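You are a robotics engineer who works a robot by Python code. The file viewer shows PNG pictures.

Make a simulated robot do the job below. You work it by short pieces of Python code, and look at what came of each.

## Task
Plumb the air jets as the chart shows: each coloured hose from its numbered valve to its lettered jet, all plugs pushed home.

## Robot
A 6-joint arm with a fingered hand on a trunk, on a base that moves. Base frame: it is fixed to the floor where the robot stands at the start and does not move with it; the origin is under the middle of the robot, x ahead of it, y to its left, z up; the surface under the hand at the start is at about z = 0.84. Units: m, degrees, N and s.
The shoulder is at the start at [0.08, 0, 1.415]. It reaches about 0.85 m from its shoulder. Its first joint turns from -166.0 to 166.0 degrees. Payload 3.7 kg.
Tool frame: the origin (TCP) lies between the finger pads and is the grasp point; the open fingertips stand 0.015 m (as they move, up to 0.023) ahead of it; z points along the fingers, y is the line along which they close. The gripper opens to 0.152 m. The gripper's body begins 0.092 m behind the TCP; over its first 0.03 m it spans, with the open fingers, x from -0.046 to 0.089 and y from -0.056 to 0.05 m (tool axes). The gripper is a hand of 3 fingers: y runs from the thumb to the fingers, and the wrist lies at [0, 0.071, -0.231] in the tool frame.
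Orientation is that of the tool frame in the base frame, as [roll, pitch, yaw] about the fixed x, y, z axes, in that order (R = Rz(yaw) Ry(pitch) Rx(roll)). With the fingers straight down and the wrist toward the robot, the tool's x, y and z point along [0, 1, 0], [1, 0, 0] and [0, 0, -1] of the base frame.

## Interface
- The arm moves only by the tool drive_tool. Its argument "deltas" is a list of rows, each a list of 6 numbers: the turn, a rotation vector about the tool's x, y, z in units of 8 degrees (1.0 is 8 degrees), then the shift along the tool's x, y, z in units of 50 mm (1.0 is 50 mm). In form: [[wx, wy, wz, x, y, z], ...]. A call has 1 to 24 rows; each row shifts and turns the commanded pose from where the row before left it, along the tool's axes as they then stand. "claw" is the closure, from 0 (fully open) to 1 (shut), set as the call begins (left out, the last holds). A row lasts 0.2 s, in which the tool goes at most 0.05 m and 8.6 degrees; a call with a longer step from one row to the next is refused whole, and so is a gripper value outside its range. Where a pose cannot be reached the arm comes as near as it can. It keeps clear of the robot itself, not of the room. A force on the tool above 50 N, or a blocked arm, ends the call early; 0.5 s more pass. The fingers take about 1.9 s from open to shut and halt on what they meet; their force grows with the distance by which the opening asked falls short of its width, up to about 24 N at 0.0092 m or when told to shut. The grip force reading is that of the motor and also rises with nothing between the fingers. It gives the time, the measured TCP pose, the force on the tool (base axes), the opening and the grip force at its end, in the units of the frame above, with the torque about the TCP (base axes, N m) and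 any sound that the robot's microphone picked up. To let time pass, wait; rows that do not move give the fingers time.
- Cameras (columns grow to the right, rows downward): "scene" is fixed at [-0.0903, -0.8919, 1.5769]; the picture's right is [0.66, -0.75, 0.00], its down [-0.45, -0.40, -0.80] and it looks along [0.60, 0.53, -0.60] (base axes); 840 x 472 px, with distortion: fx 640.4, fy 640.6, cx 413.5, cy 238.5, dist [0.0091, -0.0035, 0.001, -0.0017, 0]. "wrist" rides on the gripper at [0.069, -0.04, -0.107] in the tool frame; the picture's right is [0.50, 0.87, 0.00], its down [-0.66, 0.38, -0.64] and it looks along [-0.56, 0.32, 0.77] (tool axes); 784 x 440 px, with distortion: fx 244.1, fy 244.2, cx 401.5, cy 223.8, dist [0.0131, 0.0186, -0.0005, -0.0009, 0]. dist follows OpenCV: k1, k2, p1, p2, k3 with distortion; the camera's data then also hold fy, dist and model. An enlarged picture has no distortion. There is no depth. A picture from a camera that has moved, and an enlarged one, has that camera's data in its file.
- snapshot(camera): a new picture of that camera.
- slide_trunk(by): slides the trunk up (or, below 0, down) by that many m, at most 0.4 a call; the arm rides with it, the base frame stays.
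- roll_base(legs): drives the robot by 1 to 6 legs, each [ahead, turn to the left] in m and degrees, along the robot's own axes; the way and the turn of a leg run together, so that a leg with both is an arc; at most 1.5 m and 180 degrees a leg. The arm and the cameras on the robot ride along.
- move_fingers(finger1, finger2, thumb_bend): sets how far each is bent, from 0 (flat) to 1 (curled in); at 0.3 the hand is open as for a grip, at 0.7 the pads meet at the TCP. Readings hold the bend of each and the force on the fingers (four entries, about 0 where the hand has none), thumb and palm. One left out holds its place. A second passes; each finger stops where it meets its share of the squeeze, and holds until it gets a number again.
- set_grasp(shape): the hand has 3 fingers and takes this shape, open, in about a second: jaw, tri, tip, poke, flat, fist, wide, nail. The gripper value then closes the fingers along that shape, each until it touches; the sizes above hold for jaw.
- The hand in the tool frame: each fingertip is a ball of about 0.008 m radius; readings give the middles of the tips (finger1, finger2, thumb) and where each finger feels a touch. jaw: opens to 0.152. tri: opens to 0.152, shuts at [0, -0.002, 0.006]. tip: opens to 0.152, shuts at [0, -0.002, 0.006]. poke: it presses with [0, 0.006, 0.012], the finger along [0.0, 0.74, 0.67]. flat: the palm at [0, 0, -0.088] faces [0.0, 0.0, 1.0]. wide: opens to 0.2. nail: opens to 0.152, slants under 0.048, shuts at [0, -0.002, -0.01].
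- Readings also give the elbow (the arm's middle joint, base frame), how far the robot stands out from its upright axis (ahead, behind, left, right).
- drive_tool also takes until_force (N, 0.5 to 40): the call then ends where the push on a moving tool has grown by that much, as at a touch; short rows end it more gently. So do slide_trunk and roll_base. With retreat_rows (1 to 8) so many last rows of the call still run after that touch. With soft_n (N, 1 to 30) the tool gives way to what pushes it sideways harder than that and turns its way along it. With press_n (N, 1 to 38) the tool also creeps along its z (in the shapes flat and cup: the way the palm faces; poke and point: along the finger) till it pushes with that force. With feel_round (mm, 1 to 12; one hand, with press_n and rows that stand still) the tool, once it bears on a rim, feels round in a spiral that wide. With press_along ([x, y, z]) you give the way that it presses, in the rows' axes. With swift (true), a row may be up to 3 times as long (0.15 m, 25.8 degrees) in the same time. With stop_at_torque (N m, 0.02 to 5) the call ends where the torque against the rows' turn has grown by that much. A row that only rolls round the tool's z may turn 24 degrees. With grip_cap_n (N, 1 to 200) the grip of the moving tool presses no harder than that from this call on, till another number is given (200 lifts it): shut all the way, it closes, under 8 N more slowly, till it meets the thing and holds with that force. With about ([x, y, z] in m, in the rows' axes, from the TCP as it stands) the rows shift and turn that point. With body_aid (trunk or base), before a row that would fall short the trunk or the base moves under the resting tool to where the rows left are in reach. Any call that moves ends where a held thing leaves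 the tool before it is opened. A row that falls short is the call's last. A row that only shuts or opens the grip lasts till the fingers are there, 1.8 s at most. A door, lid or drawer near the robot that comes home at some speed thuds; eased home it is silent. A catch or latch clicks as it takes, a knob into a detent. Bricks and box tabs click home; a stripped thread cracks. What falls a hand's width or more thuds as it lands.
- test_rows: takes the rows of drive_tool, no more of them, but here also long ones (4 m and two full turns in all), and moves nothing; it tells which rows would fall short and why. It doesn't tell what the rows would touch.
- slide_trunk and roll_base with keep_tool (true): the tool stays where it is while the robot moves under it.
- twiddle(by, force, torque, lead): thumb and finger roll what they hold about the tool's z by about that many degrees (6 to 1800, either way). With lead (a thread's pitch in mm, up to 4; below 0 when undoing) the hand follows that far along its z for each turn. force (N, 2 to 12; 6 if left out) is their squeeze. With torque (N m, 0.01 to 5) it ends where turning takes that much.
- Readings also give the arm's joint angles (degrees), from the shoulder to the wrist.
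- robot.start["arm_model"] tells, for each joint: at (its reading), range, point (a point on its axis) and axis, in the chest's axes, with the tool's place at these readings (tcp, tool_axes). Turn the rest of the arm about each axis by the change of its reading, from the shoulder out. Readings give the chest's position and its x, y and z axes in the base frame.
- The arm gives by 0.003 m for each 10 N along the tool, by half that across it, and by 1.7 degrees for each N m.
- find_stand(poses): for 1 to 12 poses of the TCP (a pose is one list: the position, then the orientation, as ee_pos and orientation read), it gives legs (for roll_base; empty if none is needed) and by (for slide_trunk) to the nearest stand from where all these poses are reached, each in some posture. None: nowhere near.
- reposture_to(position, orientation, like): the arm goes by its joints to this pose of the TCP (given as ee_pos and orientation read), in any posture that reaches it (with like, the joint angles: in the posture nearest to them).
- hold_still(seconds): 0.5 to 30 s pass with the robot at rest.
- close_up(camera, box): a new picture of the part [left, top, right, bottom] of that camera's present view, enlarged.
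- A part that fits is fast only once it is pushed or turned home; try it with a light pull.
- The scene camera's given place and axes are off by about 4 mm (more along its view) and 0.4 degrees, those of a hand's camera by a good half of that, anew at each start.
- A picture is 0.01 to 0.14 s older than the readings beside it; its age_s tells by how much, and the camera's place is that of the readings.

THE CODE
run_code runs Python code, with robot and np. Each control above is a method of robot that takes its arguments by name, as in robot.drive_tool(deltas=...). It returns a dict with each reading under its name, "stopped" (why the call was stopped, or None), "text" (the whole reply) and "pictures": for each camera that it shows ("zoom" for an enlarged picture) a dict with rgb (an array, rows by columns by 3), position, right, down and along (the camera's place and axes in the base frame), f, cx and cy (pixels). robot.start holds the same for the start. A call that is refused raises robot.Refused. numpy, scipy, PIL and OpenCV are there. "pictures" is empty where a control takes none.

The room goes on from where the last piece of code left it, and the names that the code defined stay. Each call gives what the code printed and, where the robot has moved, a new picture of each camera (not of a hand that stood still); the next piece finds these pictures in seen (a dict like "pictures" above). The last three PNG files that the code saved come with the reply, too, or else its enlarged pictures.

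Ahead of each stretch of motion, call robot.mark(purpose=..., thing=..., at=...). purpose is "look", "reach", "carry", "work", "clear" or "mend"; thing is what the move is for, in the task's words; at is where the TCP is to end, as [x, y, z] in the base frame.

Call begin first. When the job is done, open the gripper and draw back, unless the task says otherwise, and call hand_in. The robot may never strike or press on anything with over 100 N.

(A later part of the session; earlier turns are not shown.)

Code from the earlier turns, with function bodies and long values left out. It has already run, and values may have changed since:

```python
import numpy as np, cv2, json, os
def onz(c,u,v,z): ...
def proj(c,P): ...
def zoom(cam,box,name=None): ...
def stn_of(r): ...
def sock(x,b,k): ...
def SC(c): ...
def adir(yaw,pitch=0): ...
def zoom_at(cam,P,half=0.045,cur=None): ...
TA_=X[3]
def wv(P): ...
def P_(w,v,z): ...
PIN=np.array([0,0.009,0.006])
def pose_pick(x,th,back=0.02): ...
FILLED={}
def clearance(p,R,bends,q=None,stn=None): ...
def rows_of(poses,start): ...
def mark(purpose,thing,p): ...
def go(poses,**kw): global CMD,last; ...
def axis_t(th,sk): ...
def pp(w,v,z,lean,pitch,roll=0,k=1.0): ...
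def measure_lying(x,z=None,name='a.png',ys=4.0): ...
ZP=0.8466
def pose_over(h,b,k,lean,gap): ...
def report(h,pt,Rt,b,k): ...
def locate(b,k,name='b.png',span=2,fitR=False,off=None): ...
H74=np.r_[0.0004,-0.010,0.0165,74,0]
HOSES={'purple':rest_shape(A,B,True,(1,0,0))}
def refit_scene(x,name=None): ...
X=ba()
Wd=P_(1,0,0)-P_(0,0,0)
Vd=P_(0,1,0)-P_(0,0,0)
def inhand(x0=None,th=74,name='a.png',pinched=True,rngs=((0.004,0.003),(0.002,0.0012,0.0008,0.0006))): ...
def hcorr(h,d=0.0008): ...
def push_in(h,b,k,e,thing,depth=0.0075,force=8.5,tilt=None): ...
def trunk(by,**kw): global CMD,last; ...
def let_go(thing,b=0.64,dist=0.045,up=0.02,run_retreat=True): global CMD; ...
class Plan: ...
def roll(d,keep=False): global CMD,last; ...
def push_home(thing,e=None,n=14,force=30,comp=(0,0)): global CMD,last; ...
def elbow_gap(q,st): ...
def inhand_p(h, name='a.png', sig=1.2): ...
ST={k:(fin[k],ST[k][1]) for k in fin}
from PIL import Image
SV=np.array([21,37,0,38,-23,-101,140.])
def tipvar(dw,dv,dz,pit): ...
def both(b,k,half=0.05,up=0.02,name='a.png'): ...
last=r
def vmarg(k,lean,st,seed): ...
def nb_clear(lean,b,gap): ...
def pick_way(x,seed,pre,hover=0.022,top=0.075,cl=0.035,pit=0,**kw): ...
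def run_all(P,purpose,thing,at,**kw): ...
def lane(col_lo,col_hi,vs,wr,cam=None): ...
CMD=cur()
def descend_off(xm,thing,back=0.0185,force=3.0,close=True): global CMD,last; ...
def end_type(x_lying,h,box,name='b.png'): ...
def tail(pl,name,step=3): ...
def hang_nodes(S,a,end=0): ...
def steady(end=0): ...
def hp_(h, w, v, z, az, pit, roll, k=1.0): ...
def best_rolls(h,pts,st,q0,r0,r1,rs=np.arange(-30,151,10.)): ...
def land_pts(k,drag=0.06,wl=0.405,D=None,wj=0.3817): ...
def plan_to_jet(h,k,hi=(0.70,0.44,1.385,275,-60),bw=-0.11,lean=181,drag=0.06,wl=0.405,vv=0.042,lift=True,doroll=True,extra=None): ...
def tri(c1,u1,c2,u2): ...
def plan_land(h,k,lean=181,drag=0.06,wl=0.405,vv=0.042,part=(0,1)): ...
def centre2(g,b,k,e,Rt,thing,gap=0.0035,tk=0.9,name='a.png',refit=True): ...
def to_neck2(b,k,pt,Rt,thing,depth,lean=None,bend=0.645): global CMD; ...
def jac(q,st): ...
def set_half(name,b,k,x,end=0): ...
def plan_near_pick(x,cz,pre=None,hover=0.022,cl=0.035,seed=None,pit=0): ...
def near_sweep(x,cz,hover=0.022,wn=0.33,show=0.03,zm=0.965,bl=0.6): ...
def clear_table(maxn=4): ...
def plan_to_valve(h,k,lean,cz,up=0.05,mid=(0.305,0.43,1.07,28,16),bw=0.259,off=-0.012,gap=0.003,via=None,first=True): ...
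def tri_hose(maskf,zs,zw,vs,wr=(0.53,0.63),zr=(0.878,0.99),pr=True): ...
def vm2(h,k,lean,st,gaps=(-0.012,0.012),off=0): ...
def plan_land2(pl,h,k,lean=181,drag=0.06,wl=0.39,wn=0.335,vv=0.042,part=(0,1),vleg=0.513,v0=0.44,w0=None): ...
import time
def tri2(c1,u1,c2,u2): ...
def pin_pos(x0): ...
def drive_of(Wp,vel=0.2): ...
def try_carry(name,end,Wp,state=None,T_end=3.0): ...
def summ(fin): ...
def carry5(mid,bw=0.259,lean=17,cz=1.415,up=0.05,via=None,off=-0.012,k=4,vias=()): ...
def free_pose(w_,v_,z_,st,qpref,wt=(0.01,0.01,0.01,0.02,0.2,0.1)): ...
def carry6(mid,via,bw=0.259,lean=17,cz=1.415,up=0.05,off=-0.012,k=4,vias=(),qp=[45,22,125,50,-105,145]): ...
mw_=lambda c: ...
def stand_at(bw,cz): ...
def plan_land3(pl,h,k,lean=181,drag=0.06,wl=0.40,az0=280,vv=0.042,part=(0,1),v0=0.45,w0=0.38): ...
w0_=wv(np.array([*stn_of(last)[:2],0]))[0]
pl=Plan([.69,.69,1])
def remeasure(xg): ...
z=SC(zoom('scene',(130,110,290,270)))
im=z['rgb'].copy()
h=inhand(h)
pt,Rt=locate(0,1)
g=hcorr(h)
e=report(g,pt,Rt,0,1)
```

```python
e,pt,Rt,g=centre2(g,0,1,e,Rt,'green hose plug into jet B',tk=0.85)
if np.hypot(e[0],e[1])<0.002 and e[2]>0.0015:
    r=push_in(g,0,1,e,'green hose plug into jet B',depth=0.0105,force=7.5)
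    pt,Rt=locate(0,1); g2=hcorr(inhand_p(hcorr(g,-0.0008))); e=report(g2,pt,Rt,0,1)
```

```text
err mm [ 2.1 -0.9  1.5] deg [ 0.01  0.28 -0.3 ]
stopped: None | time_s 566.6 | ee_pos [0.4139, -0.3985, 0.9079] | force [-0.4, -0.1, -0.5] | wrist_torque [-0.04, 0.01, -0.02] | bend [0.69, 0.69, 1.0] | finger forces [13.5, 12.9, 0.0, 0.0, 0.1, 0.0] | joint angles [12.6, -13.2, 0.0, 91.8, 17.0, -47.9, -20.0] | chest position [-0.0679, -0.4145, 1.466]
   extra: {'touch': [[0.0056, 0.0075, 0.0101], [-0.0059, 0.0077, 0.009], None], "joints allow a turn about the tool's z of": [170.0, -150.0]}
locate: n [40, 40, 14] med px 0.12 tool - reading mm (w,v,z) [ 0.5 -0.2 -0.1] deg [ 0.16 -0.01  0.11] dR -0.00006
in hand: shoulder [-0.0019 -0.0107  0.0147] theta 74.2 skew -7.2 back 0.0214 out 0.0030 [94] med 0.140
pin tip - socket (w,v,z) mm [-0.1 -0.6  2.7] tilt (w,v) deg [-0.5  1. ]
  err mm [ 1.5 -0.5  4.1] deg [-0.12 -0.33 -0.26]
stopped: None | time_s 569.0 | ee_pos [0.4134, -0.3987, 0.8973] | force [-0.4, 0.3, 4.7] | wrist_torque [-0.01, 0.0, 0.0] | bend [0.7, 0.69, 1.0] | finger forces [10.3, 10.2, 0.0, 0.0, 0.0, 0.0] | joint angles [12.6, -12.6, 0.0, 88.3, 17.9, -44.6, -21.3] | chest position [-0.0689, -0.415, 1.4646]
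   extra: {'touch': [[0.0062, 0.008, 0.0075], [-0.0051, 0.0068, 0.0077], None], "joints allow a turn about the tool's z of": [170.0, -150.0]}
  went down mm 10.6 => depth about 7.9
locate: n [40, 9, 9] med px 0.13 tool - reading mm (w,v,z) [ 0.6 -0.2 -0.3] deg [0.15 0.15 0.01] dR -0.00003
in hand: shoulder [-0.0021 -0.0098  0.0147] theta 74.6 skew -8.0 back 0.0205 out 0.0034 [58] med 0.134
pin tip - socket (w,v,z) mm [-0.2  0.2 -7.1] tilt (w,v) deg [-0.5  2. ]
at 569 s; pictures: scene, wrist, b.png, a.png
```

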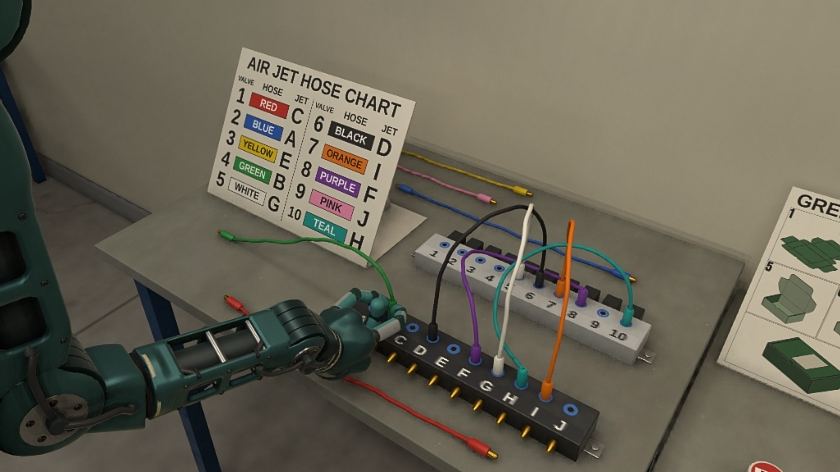

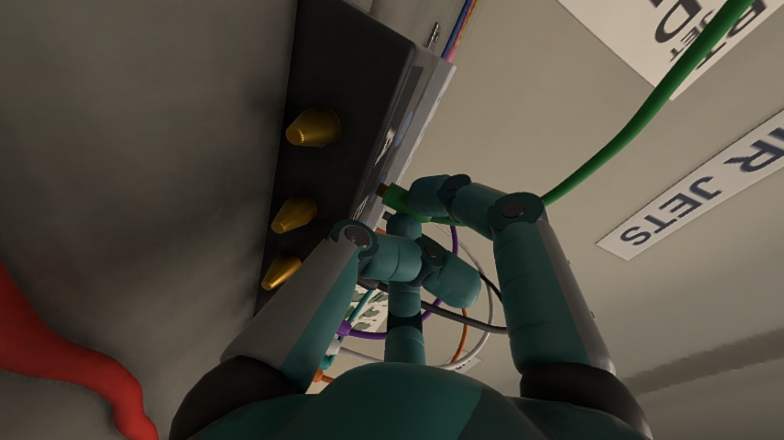

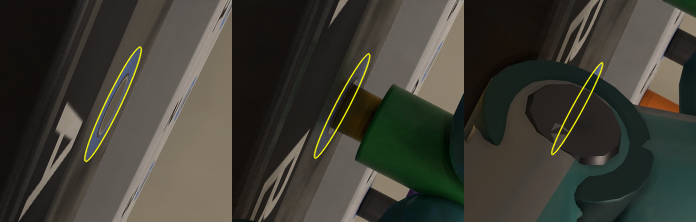

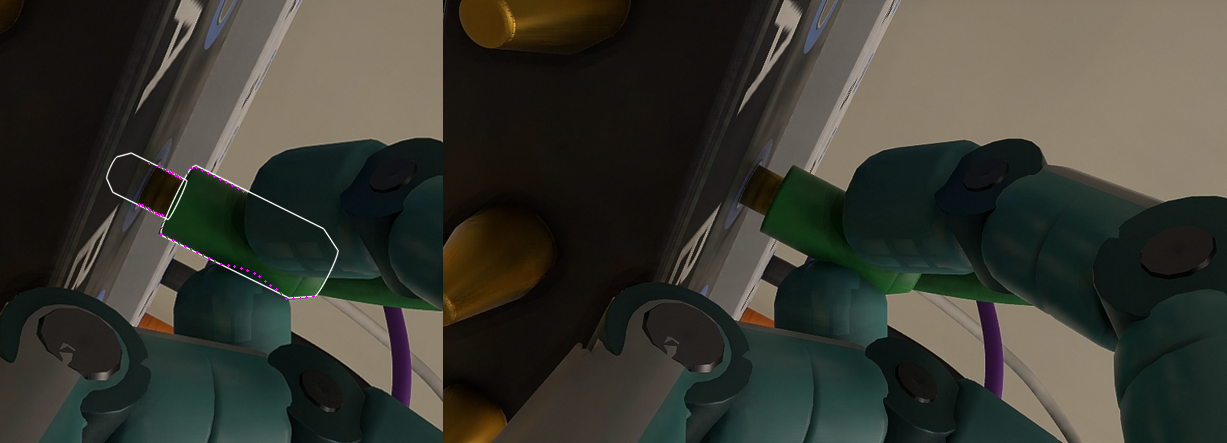

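```python
e=to_neck2(0,1,pt,Rt,'green hose plug in jet B',0.0071,lean=181)
zs,zw=both(0,1,name='c.png')
if np.hypot(e[0],e[1])<0.003 and 0.039<e[2]<0.045:
    r=push_home('green hose plug in jet B',e,n=15,force=30,comp=(-0.22,-0.05))
    zs,zw=both(0,1)
```

```text
err mm [ 1.3 -0.5  2. ] deg [-0.04 -0.12 -0.34]
stopped: None | time_s 569.2 | ee_pos [0.4132, -0.3987, 0.8972] | force [0.0, -0.6, 2.2] | wrist_torque [0.02, -0.02, 0.02] | bend [0.7, 0.69, 1.0] | finger forces [10.7, 10.1, 0.0, 0.0, 0.0, 0.0] | joint angles [12.7, -12.6, 0.0, 88.4, 17.9, -44.9, -21.3] | chest position [-0.0688, -0.4151, 1.4646]
   extra: {'touch': [[0.005, 0.0074, 0.0075], [-0.0054, 0.0072, 0.0077], None], "joints allow a turn about the tool's z of": [170.0, -150.0]}
stopped: None | time_s 570.5 | ee_pos [0.4134, -0.3984, 0.8957] | force [0.3, 0.1, 0.4] | bend [0.64, 0.64, 1.0] | finger forces [0.0, 0.0, 0.0, 0.0, 0.0, 0.0]
   extra: {'mean force': [-0.13, 0.13, 0.49]}
  shift (w,v,z) mm [ 5.4  0.8 19.7] turn 6.1
  err mm [-0.  -0.7 -1.3] deg [0.24 0.26 0.22]
stopped: None | time_s 571.5 | ee_pos [0.4189, -0.3998, 0.9141] | force [0.0, 0.1, -0.1] | wrist_torque [-0.02, -0.03, 0.03] | bend [0.64, 0.64, 1.0] | finger forces [0.0, 0.0, 0.0, 0.1, 0.0, 0.0] | joint angles [10.0, -13.4, 0.0, 93.6, 9.0, -47.3, -16.0] | chest position [-0.0682, -0.4151, 1.4658]
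   extra: {"joints allow a turn about the tool's z of": [170.0, -150.0]}
locate: n [40, 28, 40] med px 0.07 tool - reading mm (w,v,z) [-0.3  0.2  1.4] deg [ 0.1   0.   -0.07] dR -0.00006
NECK - socket mm [-1.   1.1 42. ]
stopped: None | time_s 572.5 | ee_pos [0.4196, -0.4, 0.9146] | force [1.4, 0.1, -0.2] | bend [0.7, 0.71, 1.0] | finger forces [0.0, 0.1, 0.1, 0.0, 0.0, 0.0]
   extra: {'mean force': [1.08, 0.26, -0.09]}
  err mm [ 4.8 -1.1 15.2] deg [ 0.29 -1.85  0.12]
stopped: None | time_s 576.0 | ee_pos [0.4188, -0.3983, 0.9016] | force [3.2, 1.2, 26.6] | wrist_torque [0.03, -0.12, 0.02] | bend [0.7, 0.7, 1.0] | finger forces [10.2, 11.2, 0.1, 0.0, 0.1, 0.1] | joint angles [9.5, -12.5, 0.0, 88.0, 9.9, -40.5, -16.7] | chest position [-0.072, -0.415, 1.4647]
   extra: {'touch': [[0.0052, 0.0029, 0.0041], [-0.0065, 0.0034, 0.0038], None], "joints allow a turn about the tool's z of": [170.0, -150.0], 'heard': 'snap'}
SOUND: ['heard: snap']
at 576 s; pictures: scene, wrist, b.png, c.png, a.png
```

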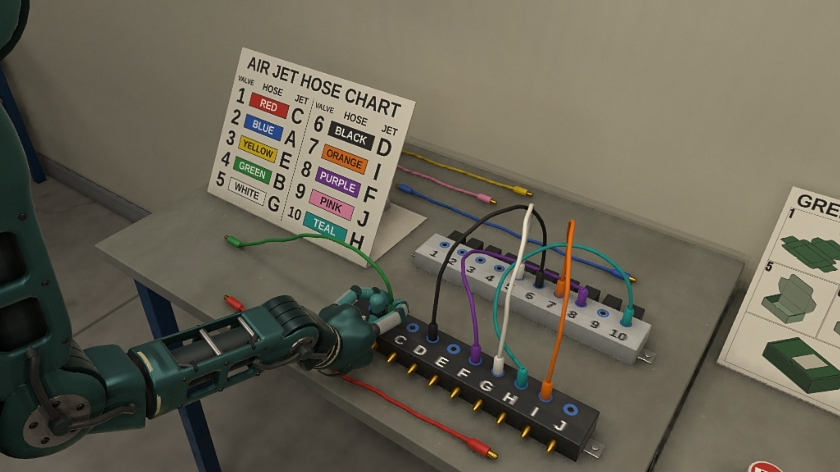

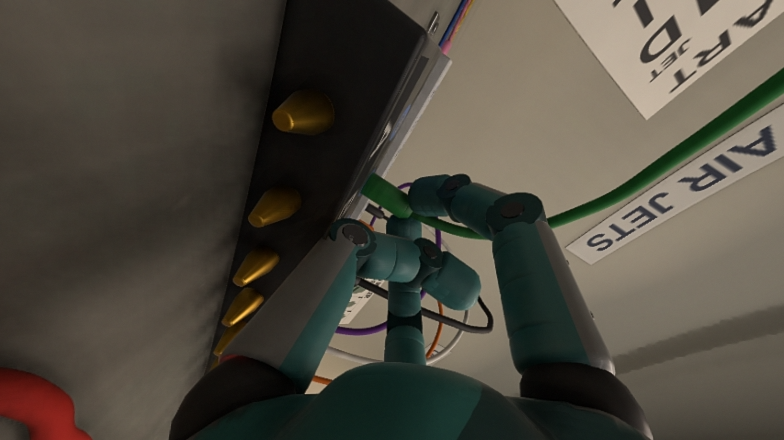

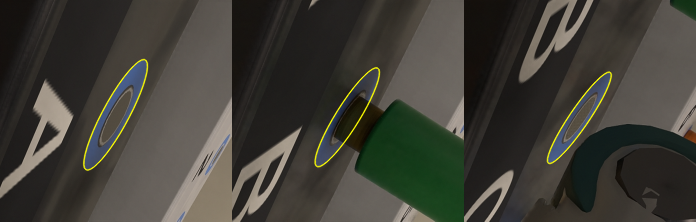

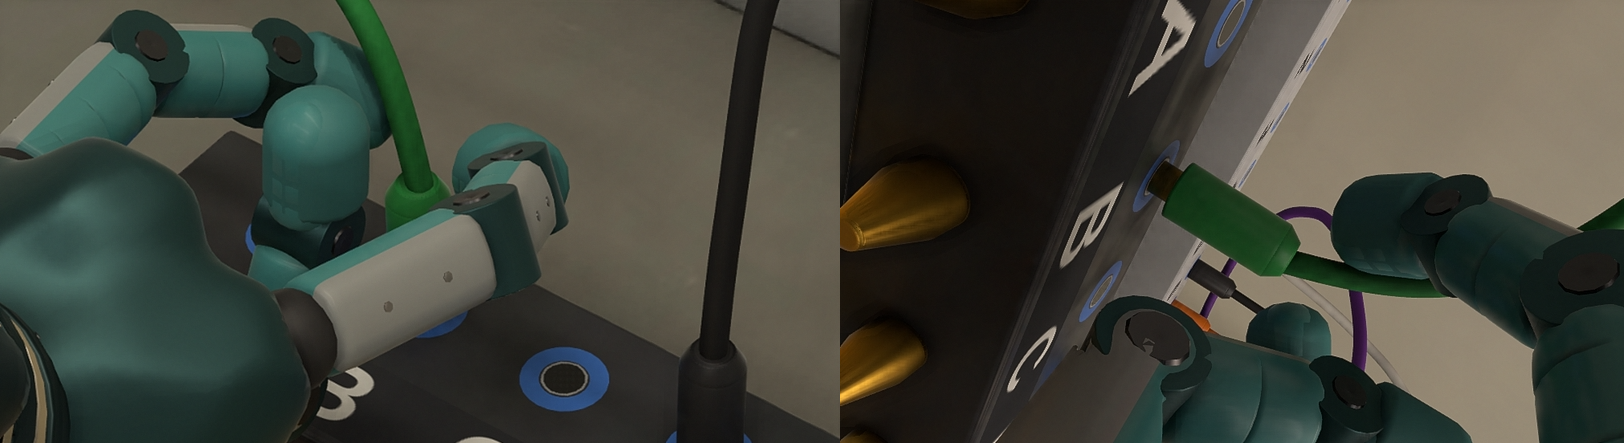

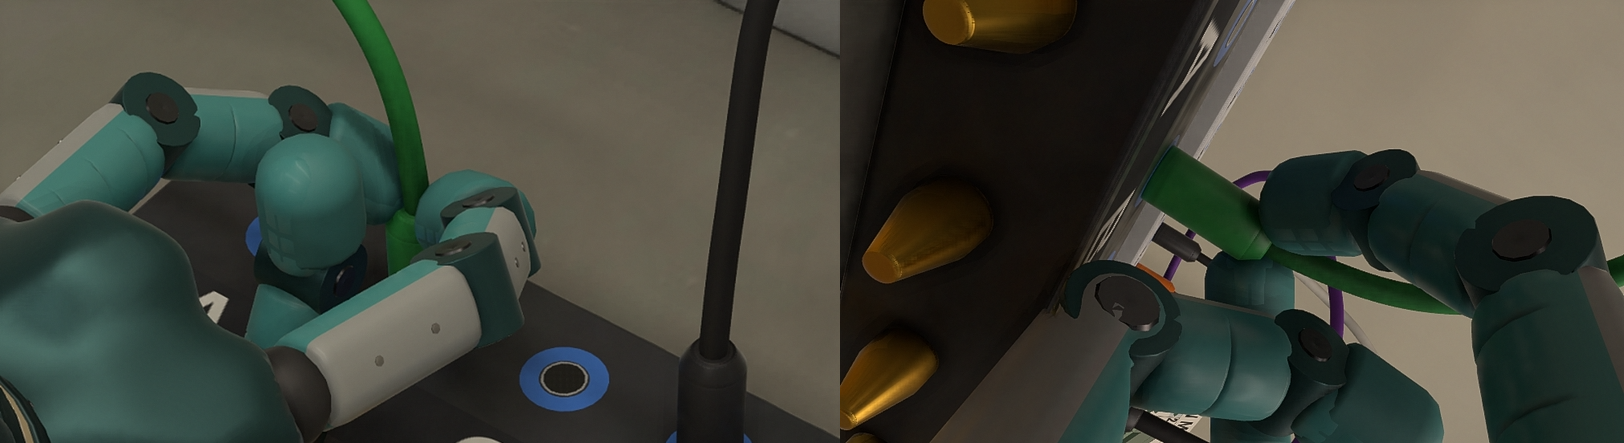

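```python
let_go('green hose plug in jet B',run_retreat=False); FILLED[(0,1)]='green'
def find_loose(wg,vg,name='b.png'):
    c=zoom_at('scene',P_(wg,vg,ZP),0.05); hsv=cv2.cvtColor(c['rgb'],cv2.COLOR_RGB2HSV); m=cv2.inRange(hsv,np.array((12,170,35)),np.array((26,255,255)))
    n,l,s,ce=cv2.connectedComponentsWithStats(m); B=[onz(c,*ce[i],ZP) for i in range(1,n) if 150<s[i,4]<2500]; b=min(B,key=lambda b:np.linalg.norm(b-P_(wg,vg,ZP)))
    y=TA_+np.radians(90); return refit_scene(np.r_[b-adir(y)*0.0075,y,0],name=name)
xL=find_loose(0.395,0.04)
set_half('green',0,1,xL); pl=near_sweep(xL,1.40,bl=0.55); pl.show(H74,2)
```

```text
err mm [ 4.6 -1.7  2.8] deg [ 0.31 -0.34 -0.08]
stopped: None | time_s 576.9 | ee_pos [0.4186, -0.3989, 0.9032] | force [6.0, -1.6, 3.6] | wrist_torque [0.0, -0.02, -0.03] | bend [0.7, 0.7, 1.0] | finger forces [5.1, 6.8, 0.1, 0.0, 0.0, 0.0] | joint angles [9.4, -13.1, 0.0, 90.7, 9.1, -44.0, -15.8] | chest position [-0.0671, -0.4149, 1.4652]
   extra: {'touch': [[0.0052, 0.0036, 0.0038], [-0.0053, 0.0024, 0.0049], None], "joints allow a turn about the tool's z of": [170.0, -150.0]}
stopped: None | time_s 578.1 | ee_pos [0.4131, -0.3973, 0.9009] | force [-0.4, -0.3, -0.5] | bend [0.64, 0.64, 1.0] | finger forces [0.0, 0.0, 0.0, 0.0, 0.1, 0.0]
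   extra: {'mean force': [1.4, -0.32, 0.74]}
scene: [0.3902 0.0479 0.8466] yaw 87.1 [87] 0.139
rows 17 ikerr 0.0000 margin 18 (8, [-29, 3, 109, 16, -97, 78]) max dq 17 end [-28, 31, 57, 53, -64, 106] {'nozzles': (0.0254, 'f3.0', 0), 'plugB': (0.0075, 'f2.tip', 0), 'h_green': (0.0092, 'f2.tip', 0)}
ride {'table': (0.023, 'f2.tip'), 'h_green': (0.017, 'f1.tip')} 
ok True elbow 0.056
0.0 [0.383 0.437 0.887] [ 0. -0. -1.] 181 [  9 -14  90   9 -44 -16]
0.4 [0.35  0.423 0.908] [-0.06 -0.06 -1.  ] 177 [  3 -19 103   4 -53  -1]
0.8 [0.334 0.378 0.925] [-0.18 -0.22 -0.96] 170 [-14 -18 112  -2 -72  31]
1.2 [0.329 0.326 0.936] [-0.27 -0.4  -0.87] 164 [-24 -10 114   2 -87  53]
1.6 [0.33  0.272 0.945] [-0.31 -0.59 -0.75] 162 [-28  -1 112  11 -95  70]
2.0 [0.335 0.22  0.949] [-0.31 -0.76 -0.58] 163 [-28   6 106  21 -96  85]
2.4 [0.343 0.17  0.951] [-0.26 -0.89 -0.38] 177 [-27  13  97  32 -92  96]
2.8 [0.361 0.118 0.949] [-0.16 -0.97 -0.17] 221 [-26  19  84  42 -82 103]
3.2 [0.383 0.063 0.938] [-0.01 -1.   -0.02] 260 [-28  27  66  50 -69 106]
3.9 [0.391 0.045 0.931] [ 0.05 -1.   -0.  ] 267 [-28  31  57  53 -64 106]
4.3 [0.391 0.045 0.918] [ 0.05 -1.   -0.  ] 267 [-28  31  57  53 -64 106]
4.6 [0.391 0.045 0.892] [ 0.05 -1.   -0.  ] 267 [-28  31  57  53 -64 106]
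5.0 [0.391 0.045 0.869] [ 0.05 -1.   -0.  ] 267 [-28  31  57  53 -64 106]
5.6 [0.391 0.045 0.866] [ 0.05 -1.   -0.  ] 267 [-28  31  57  53 -64 106]
at 578 s; pictures: scene, wrist, b.png
```

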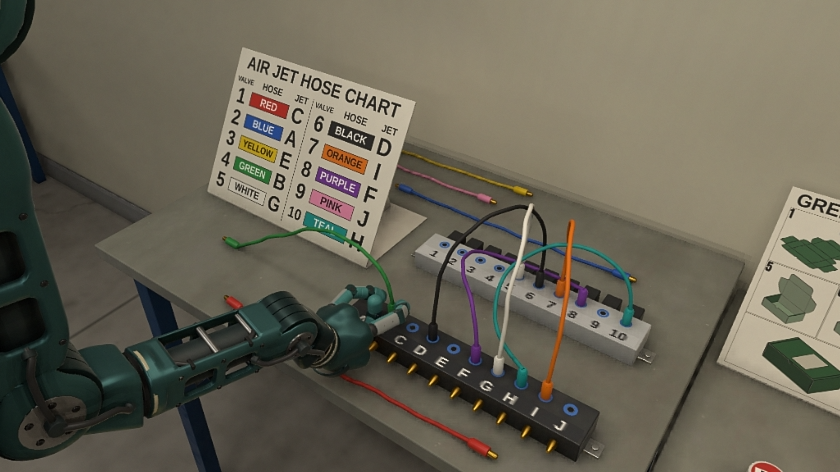

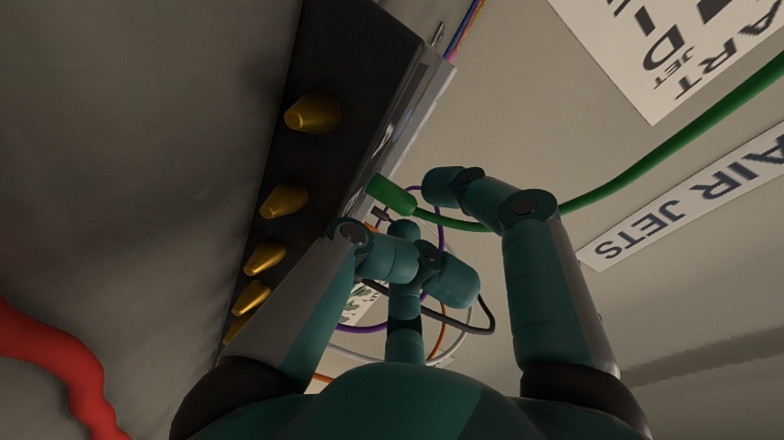

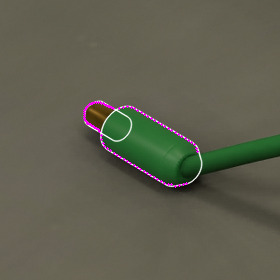

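```python
best=None
for bl,wn in ((0.9,0.335),(1.1,0.338)):
    pl=near_sweep(xL,1.40,bl=bl,wn=wn); gp=min(elbow_gap(f_[3],f_[4]) for f_ in pl.fr)
    t=robot.test_rows(deltas=rows_of(pl.steps[0][1],CMD))['text']; print(t[:80])
    if pl.ok and t.startswith('every') and best is None: best=pl
pk_,Rk_=pose_pick(xL,74,0.0185)
if best:
    pl=best; run_all(pl.steps[0][1],'reach','loose plug of the green hose',pk_)
    trunk(1.40-stn_of(last)[3])
    xm,d=remeasure(xL)
```

```text
rows 18 ikerr 0.0000 margin 4 (8, [-28, 11, 101, 14, -111, 74]) max dq 16 end [-28, 31, 57, 53, -64, 106] {'nozzles': (0.0247, 'f3.0', 0), 'plugB': (0.007, 'f2.tip', 0), 'h_green': (0.009, 'f2.tip', 0)}
ride {'table': (0.023, 'f2.tip'), 'h_green': (0.017, 'f1.tip')} 
ok True elbow 0.063
every row is in reach
fingertips at the last pose, as now bent (base frame): [[0
rows 19 ikerr 0.0000 margin -3 (8, [-28, 14, 96, 11, -118, 70]) max dq 15 end [-28, 31, 57, 53, -64, 106] {'nozzles': (0.0241, 'f3.0', 0), 'plugB': (0.0066, 'f2.tip', 0), 'h_green': (0.0088, 'f2.tip', 0)}
ride {'table': (0.023, 'f2.tip'), 'h_green': (0.017, 'f1.tip')} 
ok False elbow 0.065
would fall short: row 9, 10 (row 9: joint 5 at its end (1 is at the shoulder); s
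  err mm [ 3.  -0.4 -4.5] deg [-0.2   0.09 -0.24]
stopped: None | time_s 586.2 | ee_pos [0.3967, -0.0195, 0.9399] | force [0.6, -0.3, -0.5] | wrist_torque [0.01, 0.03, 0.03] | bend [0.64, 0.64, 1.0] | finger forces [0.0, 0.0, 0.1, 0.1, 0.0, 0.0] | joint angles [-28.1, 31.8, 0.0, 54.6, 53.1, -63.1, 105.3] | chest position [-0.0674, -0.4159, 1.4656]
   extra: {"joints allow a turn about the tool's z of": [40.0, -40.0]}
stopped: None | time_s 587.5 | ee_pos [0.3962, -0.0197, 0.8738] | force [-0.6, 0.3, 0.0] | joint angles [-28.1, 31.7, 0.0, 54.9, 53.1, -63.2, 105.3] | chest position [-0.0695, -0.4143, 1.4005]
Traceback (most recent call last):
  File "code336", line 10, in <module>
    xm,d=remeasure(xL)
         ~~~~~~~~~^^^^
  File "code331", line 2, in remeasure
    o,cw=pin_pos(xg[:3]); ex=wv(xg[:3]+adir(xg[3])*0.0065)[:2]; o=[b for b in o if b[2]>250]; b=min(o,key=lambda b:np.hypot(*(np.array(b[:2])-ex))); d=np.array(b[:2])-ex; print('pin blob shift mm',np.round(d*1000,1),b[2])
                                                                                                ~~~^^^^^^^^^^^^^^^^^^^^^^^^^^^^^^^^^^^^^^^^^^^^^^^^
ValueError: min() iterable argument is empty
at 588 s; pictures: scene, wrist, 1173_zoom.png
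```

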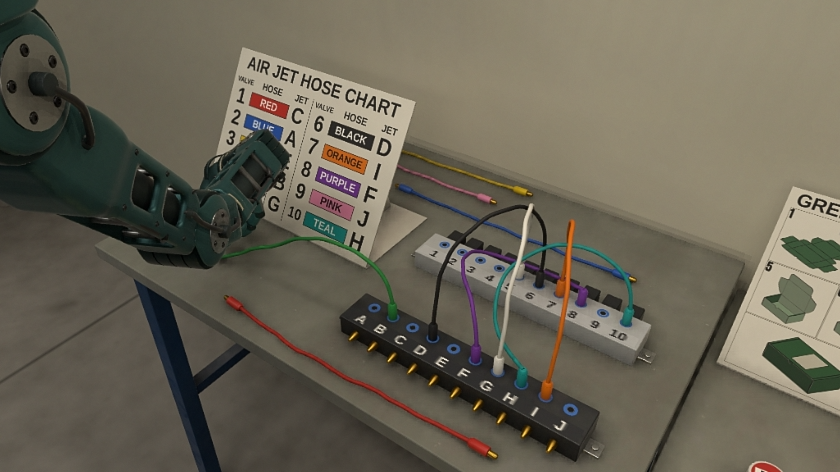

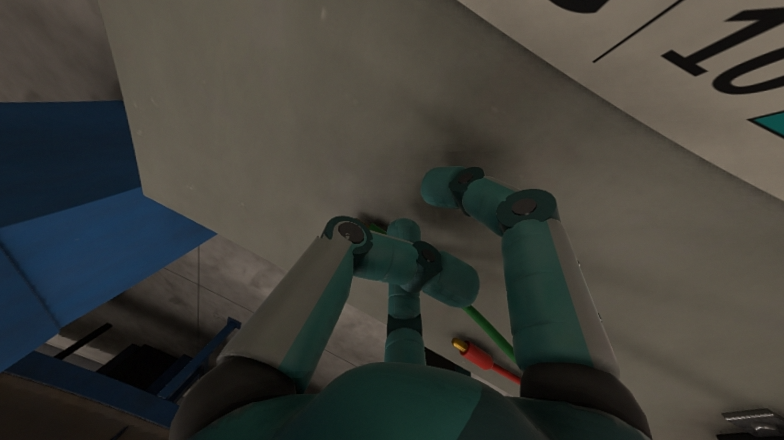

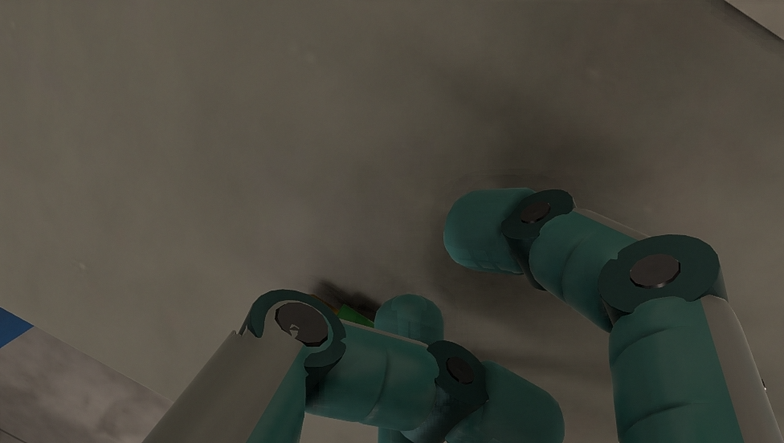

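```python
def now_t(): return robot.snapshot(camera='wrist')
def blob_now(xg):
    o,cw=pin_pos(xg[:3]); ex=wv(xg[:3]+adir(xg[3])*0.0065)[:2]; o=[b for b in o if b[2]>250 and abs(b[1]-ex[1])<0.03]
    return (min(o,key=lambda b:np.hypot(*(np.array(b[:2])-ex))) if o else None),cw
def catch(xg,thing,rate):
    # xg: guess of the plug's place about 0.9 s from now; rate: its speed along w
    pk_,Rk_=pose_pick(xg,74,0.0185); mark('reach',thing,pk_); p,R=CMD; n=max(2,int(np.ceil(np.linalg.norm(pk_+[0,0,0.023]-p)/0.03)))
    go([(p+(pk_+[0,0,0.023]-p)*s,Rk_) for s in np.linspace(0,1,n+1)[1:]])
    b,cw=blob_now(xg); print(b)
    if b is None: Image.fromarray(cw['rgb']).save('a.png'); return None
    xm=np.array(xg,float); xm[:3]=P_(b[0]+rate*0.75,b[1],ZP)-adir(xg[3])*0.0065; pk_,Rk_=pose_pick(xm,74,0.0185); p,R=CMD
    W=[(pk_+[0,0,0.019],Rk_),(pk_+[0,0,0.011],Rk_),(pk_+[0,0,0.0065],Rk_)]
    if np.linalg.norm((pk_-p)[:2])>0.006: W=[(pk_+[0,0,0.023],Rk_)]+W
    go(W); return xm
xg=xL.copy(); xg[:3]=P_(0.335,0.049,ZP)
xm=catch(xg,'loose plug of the green hose',-0.005)
if xm is not None:
    b,cw=blob_now(xm); print(b); Image.fromarray(cw['rgb']).save('a.png')
```

```text
err mm [-1.6  1.8  3.3] deg [-0.3  -0.02 -0.24]
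stopped: None | time_s 589.1 | ee_pos [0.3373, -0.024, 0.8831] | force [-0.2, 0.3, -1.6] | wrist_torque [0.03, 0.01, 0.0] | bend [0.64, 0.64, 1.0] | finger forces [0.0, 0.0, 0.0, 0.1, 0.0, 0.1] | joint angles [-32.0, 20.9, 0.0, 75.1, 48.3, -66.1, 116.1] | chest position [-0.0691, -0.4141, 1.4005]
   extra: {"joints allow a turn about the tool's z of": [40.0, -300.0]}
[0.331, 0.0376, 968]
  err mm [-0.5  1.5  1.9] deg [-0.3   0.08 -0.14]
stopped: None | time_s 590.4 | ee_pos [0.3298, -0.0203, 0.8652] | force [0.8, 0.1, -0.7] | wrist_torque [-0.01, -0.01, 0.01] | bend [0.64, 0.64, 1.0] | finger forces [0.0, 0.0, 0.0, 0.0, 0.0, 0.0] | joint angles [-33.0, 20.1, 0.0, 72.4, 49.2, -63.1, 113.9] | chest position [-0.0695, -0.4142, 1.4005]
   extra: {"joints allow a turn about the tool's z of": [40.0, -300.0]}
[0.3208, 0.0372, 942]
at 590 s; pictures: scene, wrist, a.png
```

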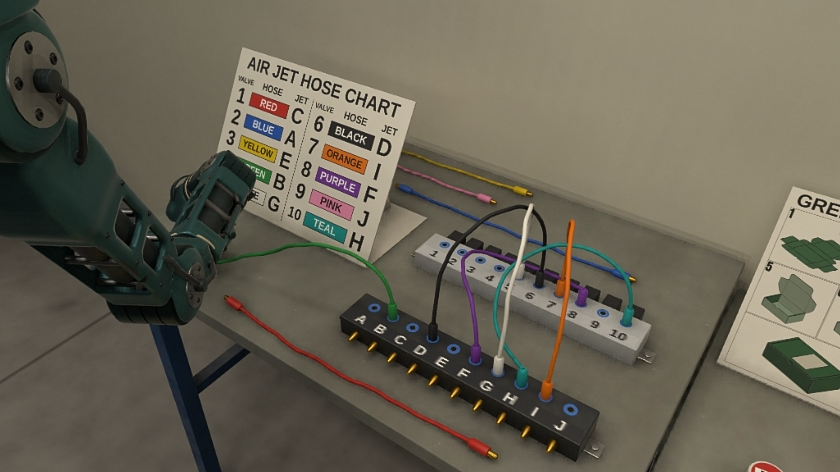

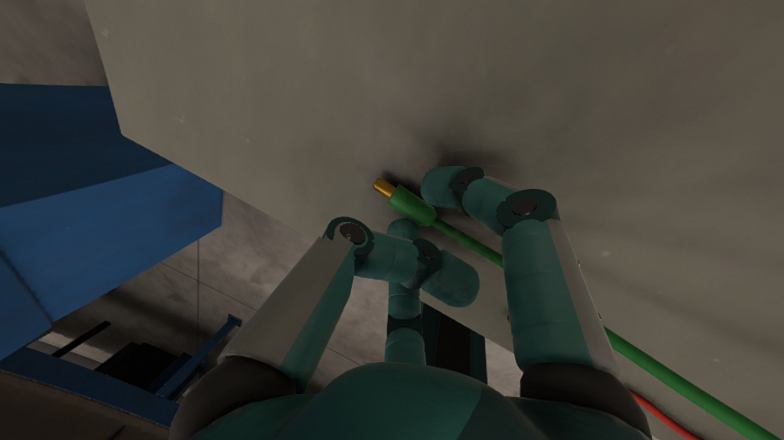

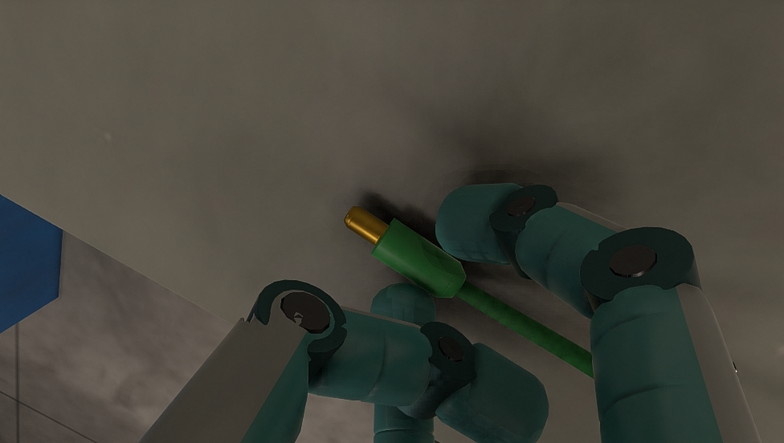

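```python
b,cw=blob_now(xm); print(b)
x2=xm.copy(); x2[:3]=P_(b[0],b[1],ZP)-adir(xm[3])*0.0065; x3=measure_lying(x2,name='b.png')
if np.linalg.norm(x3[:3]-x2[:3])<0.004:
    x3[:3]+=Wd*0.001; descend_off(x3,'loose plug of the green hose'); h=inhand(H74)
```

```text
[0.3208, 0.0372, 946]
plug [0.3205 0.0437 0.8466] yaw 87.1 shift mm [-0. -0.  0.] [104] 0.052
delta mm [-3.6  0.9 -8.1]
  err mm [-0.5 -0.9  7.3] deg [-0.2   0.09 -0.24]
stopped: None | time_s 592.6 | ee_pos [0.3263, -0.024, 0.8608] | force [0.4, -0.6, 0.6] | wrist_torque [-0.02, 0.0, 0.01] | bend [0.63, 0.64, 1.0] | finger forces [0.0, 0.0, 0.1, 0.0, 0.0, 0.0] | joint angles [-33.1, 19.2, 0.0, 72.6, 49.3, -62.6, 113.5] | chest position [-0.0695, -0.4142, 1.4005]
   extra: {"joints allow a turn about the tool's z of": [40.0, -300.0], 'a touch in row 6; it went on from row 8': ''}
  above pick height mm 2.5 lateral [-0.5  2.2]
stopped: None | time_s 593.5 | ee_pos [0.3264, -0.0238, 0.8608] | force [0.3, 0.0, -0.6] | bend [0.68, 0.71, 1.0] | finger forces [9.7, 10.6, 0.0, 0.0, 0.1, 0.0] | fingertips [[0.0119, 0.0066, 0.0046], [-0.0073, 0.0056, 0.0033], [0.0, 0.0296, -0.0399]]
   extra: {'mean force': [-0.02, 0.03, 0.08], 'touch': [[0.0085, 0.0072, 0.0069], [-0.0028, 0.0067, 0.0095], None]}
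in hand: shoulder [ 0.0045 -0.0106  0.0149] theta 74.5 skew 4.9 pinch back 0.0216 x 0.0027 out 0.0034 [96] med 0.052 tipmid 0.0023
at 594 s; pictures: scene, wrist, b.png, a.png
```

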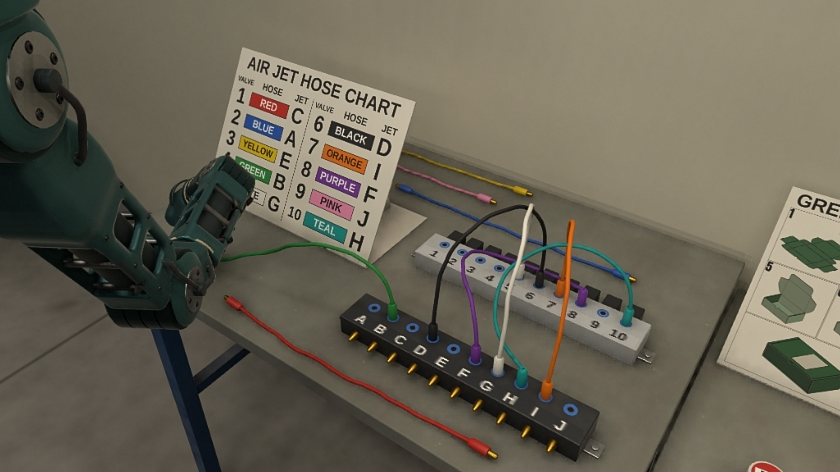

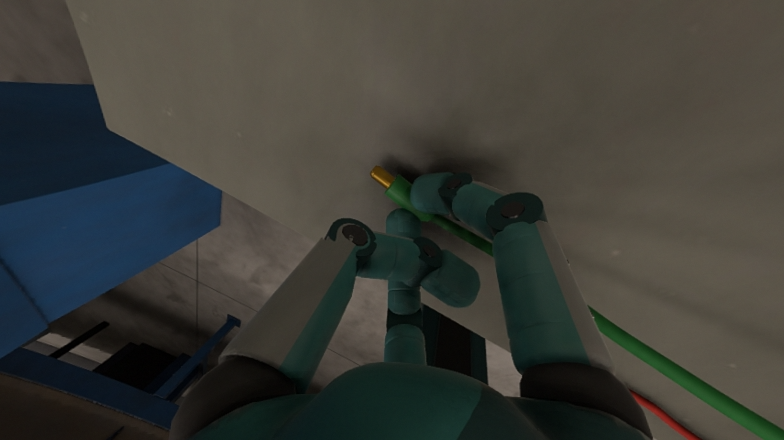

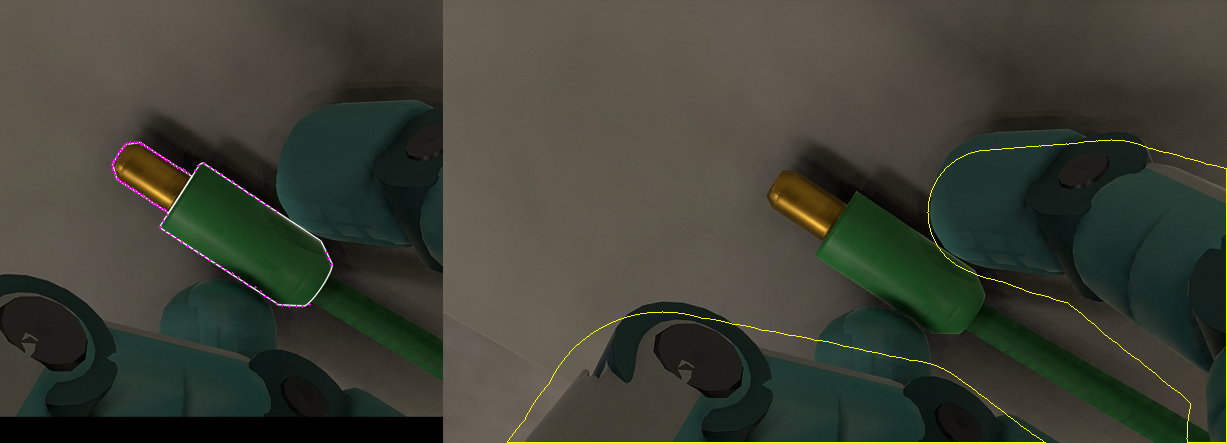

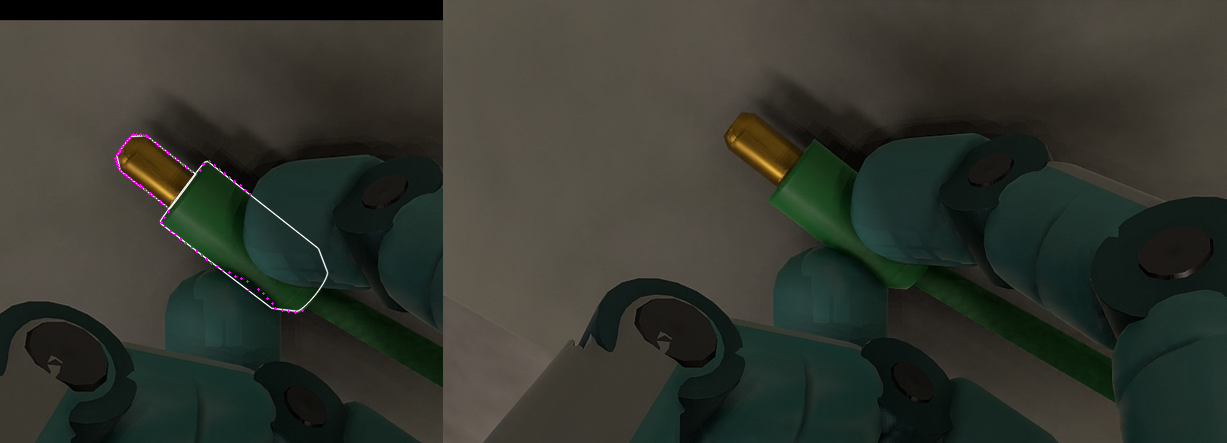

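```python
mark('carry','green hose plug to valve 4',sock(X,1,3)+[0,0,0.03])
trunk(1.465-stn_of(last)[3]); stn=stn_of(last); print(last['bend'],last['finger forces'],last['fingertips'])
h=inhand(h)
```

```text
stopped: None | time_s 594.9 | ee_pos [0.3241, -0.024, 0.9235] | force [0.0, -0.3, -0.7] | joint angles [-33.1, 19.3, 0.0, 73.1, 49.2, -62.9, 113.9] | chest position [-0.0691, -0.4144, 1.4614]
   extra: {'touch': [[0.0088, 0.0069, 0.0072], [-0.0024, 0.0073, 0.0091], None]}
[0.68, 0.71, 1.0] [9.8, 10.7, 0.0, 0.0, 0.0, 0.1] [[0.0119, 0.0066, 0.0046], [-0.0073, 0.0056, 0.0033], [0.0, 0.0296, -0.0399]]
in hand: shoulder [ 0.0046 -0.0106  0.0147] theta 75.1 skew 5.4 pinch back 0.0216 x 0.0026 out 0.0033 [94] med 0.048 tipmid 0.0023
at 595 s; pictures: scene, wrist, a.png
```

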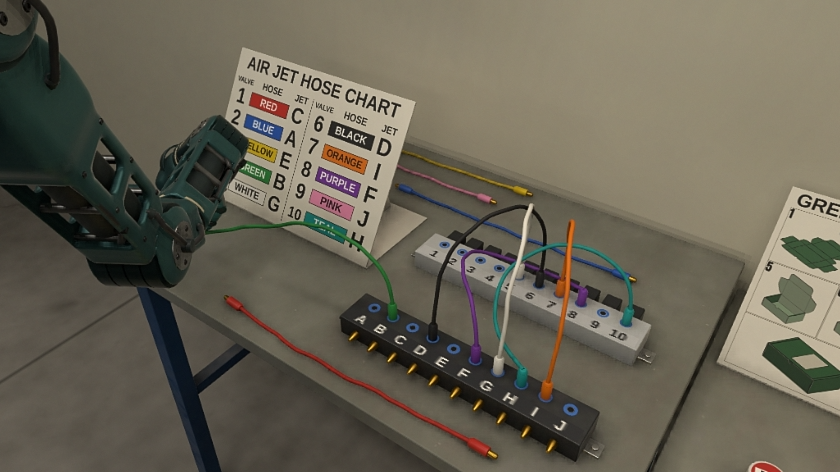

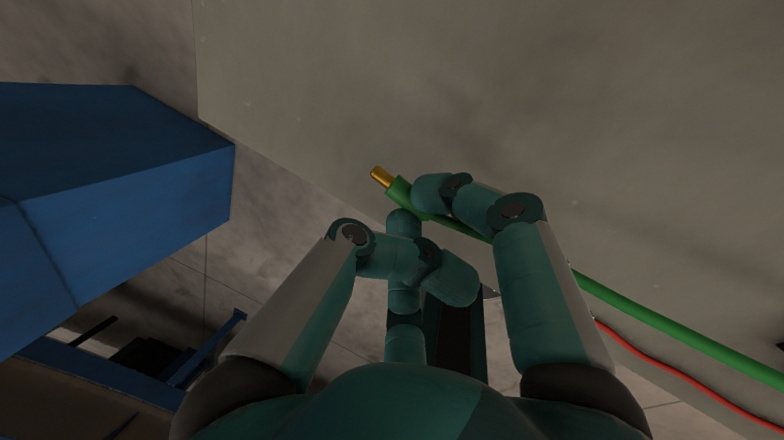

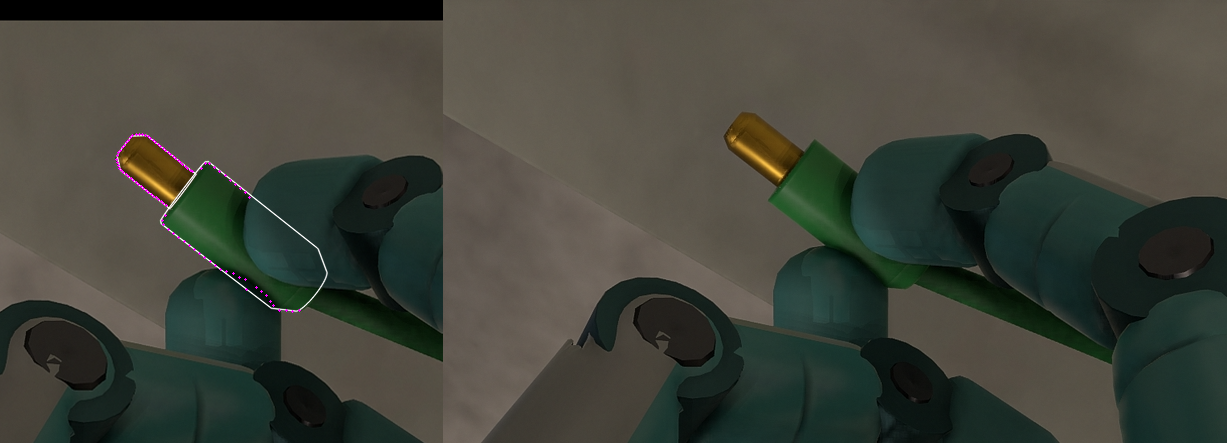

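```python
xg=np.r_[P_(0.3215,0.044,ZP),xL[3],0]; set_half('green',0,1,xg); HOSES.pop('green')
# purple as measured last time, now pushed behind plug 5
for cz in (1.41,1.42,1.43):
    s_=stand_at(0.255,cz); print(cz,[(l,vm2(h,3,l,s_)) for l in (8,12,16,20)])
for l in (8,12,16):
    pq=pose_over(h,1,3,l,-0.007); print(l,{k:(round(v[0],4),v[1]) for k,v in clearance(pq[0],pq[1],[.68,.71,1]).items() if v[0]<0.012})
stN=stn
def carry7(h,k,mid,via,lean,cz,bw=0.255,off=-0.012,qp=[25,15,130,50,-105,148]):
    pl=Plan([.69,.69,1]); p,R,q=free_pose(*mid,pl.st,qp); up=pl.st[3]-cz
    pl.arm(via+[(p,R,1.0)],v=0.045,w=8).roll(bw)
    ph,Rh=pose_over(h,1,k,lean,0.008+up); ph=ph+Wd*off
    pl.way((ph,Rh),SV,zmin=0.93,cl=0.02,mgn=5).trunk(cz); return pl
via=[pp(0.33,0.13,1.02,76,-2),pp(0.32,0.28,1.125,52,0)]
pl=carry7(h,3,(0.30,0.42,1.14),via,13,1.42,qp=[18,12,135,50,-105,150]); print(pl.ok,min(elbow_gap(f_[3],f_[4]) for f_ in pl.fr))
fin=pl.sim(dict(ST),'green',1,h); print(summ(fin))
```

```text
1.41 [(8, [None, (7, 38)]), (12, [(13, 23), (6, 41)]), (16, [(14, 30), (4, 44)]), (20, [(12, 35), (3, 47)])]
1.42 [(8, [None, (11, 32)]), (12, [None, (9, 36)]), (16, [None, (8, 39)]), (20, [(17, 26), (7, 43)])]
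1.43 [(8, [None, (11, 21)]), (12, [None, (14, 28)]), (16, [None, (12, 33)]), (20, [None, (10, 37)])]
8 {'coils': (np.float64(0.0017), 'f3.0'), 'plug5': (np.float64(0.0108), 'f1.1'), 'h_purple': (np.float64(0.0076), 'f1.tip')}
12 {'coils': (np.float64(0.001), 'f3.0'), 'h_purple': (np.float64(0.0086), 'f1.tip')}
16 {'coils': (np.float64(0.0002), 'f3.0'), 'h_purple': (np.float64(0.0096), 'f1.tip')}
rows 12 ikerr 0.0000 margin 3 (11, [22, 8, 144, 50, -105, 150]) max dq 10 end [22, 8, 144, 50, -105, 150] {}
ride {} 
rows 14 ikerr 0.0000 margin 5 (9, [7, 24, 75, 3, -110, 152]) max dq 9 end [7, 31, 42, -9, -108, 156] {'h_purple': (0.0249, 'f2.tip', 13), 'h_white': (0.0131, 'f1.1', 13)}
ride {'valves': (0.021, 'f3.0'), 'coils': (0.013, 'f3.0'), 'plug5': (0.014, 'f1.tip'), 'h_purple': (0.0, 'f1.tip'), 'h_white': (0.009, 'f1.1')} 
True 0.21760458659428272
  touches: {'teal/orange': (0.0, 12.9), 'purple/white': (0.0, 12.9), 'purple/black': (0.0, 0.0), 'purple/orange': (0.0, 12.9), 'black/white': (0.0, 0.1), 'teal/black': (0.1, 12.9), 'orange/black': (0.2, 12.9), 'orange/white': (0.6, 12.9), 'green/f1.1': (1.1, 1.5), 'black/green': (2.3, 12.9), 'teal/green': (8.6, 12.9), 'purple/green': (9.5, 12.9)} T 11.5 
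{'teal': '0.578/0.989', 'purple': '0.497/0.987', 'orange': '0.628/1.064', 'black': '0.579/1.066', 'white': '0.618/1.068', 'green': '0.574/1.032'}
at 595 s; pictures: a.png
```

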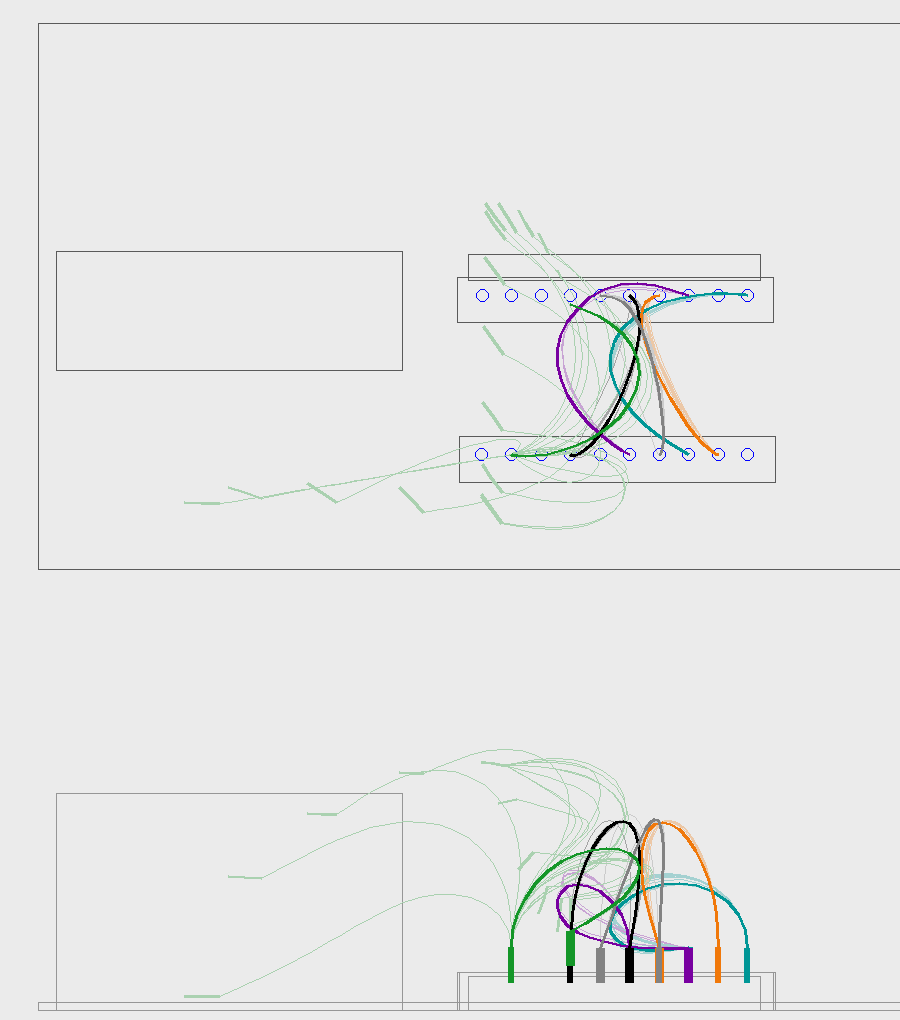

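```python
def hmod(h,th,sk):
    a=axis_t(h[3],h[4]); c=h[:3]-a*((h[:3]-PIN)@a); s=(h[:3]-PIN)@a; return np.r_[c+axis_t(th,sk)*s,th,sk]
for th,sk in ((72.5,5.4),(72.5,3),(71,3)):
    hh=hmod(h,th,sk)
    for l in (12,16):
        pq=pose_over(hh,1,3,l,-0.0075); print(th,sk,l,{k:(round(v[0],4),v[1]) for k,v in clearance(pq[0],pq[1],[.68,.71,1]).items() if v[0]<0.012 and k[0]!='h'},[(cz,vm2(hh,3,l,stand_at(0.255,cz),gaps=(-0.0105,0.008))) for cz in (1.41,1.42,1.43)])
```

```text
72.5 5.4 12 {'coils': (np.float64(0.0034), 'f3.0')} [(1.41, [(11, 38), (5, 47)]), (1.42, [(14, 31), (8, 42)]), (1.43, [(13, 18), (12, 37)])]
72.5 5.4 16 {'coils': (np.float64(0.0026), 'f3.0')} [(1.41, [(10, 41), (4, 49)]), (1.42, [(14, 35), (7, 45)]), (1.43, [(16, 27), (10, 40)])]
72.5 3 12 {'coils': (np.float64(0.0035), 'f3.0')} [(1.41, [(11, 39), (5, 47)]), (1.42, [(12, 32), (8, 43)]), (1.43, [(11, 21), (12, 38)])]
72.5 3 16 {'coils': (np.float64(0.0027), 'f3.0')} [(1.41, [(10, 42), (4, 50)]), (1.42, [(14, 36), (7, 46)]), (1.43, [(14, 29), (11, 41)])]
71 3 12 {'coils': (np.float64(0.0051), 'f3.0')} [(1.41, [(10, 44), (4, 51)]), (1.42, [(13, 38), (7, 47)]), (1.43, [(12, 32), (10, 43)])]
71 3 16 {'coils': (np.float64(0.0044), 'f3.0')} [(1.41, [(9, 46), (3, 53)]), (1.42, [(12, 42), (6, 50)]), (1.43, [(15, 36), (9, 46)])]
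at 595 s; pictures: none, as the robot has not moved
```

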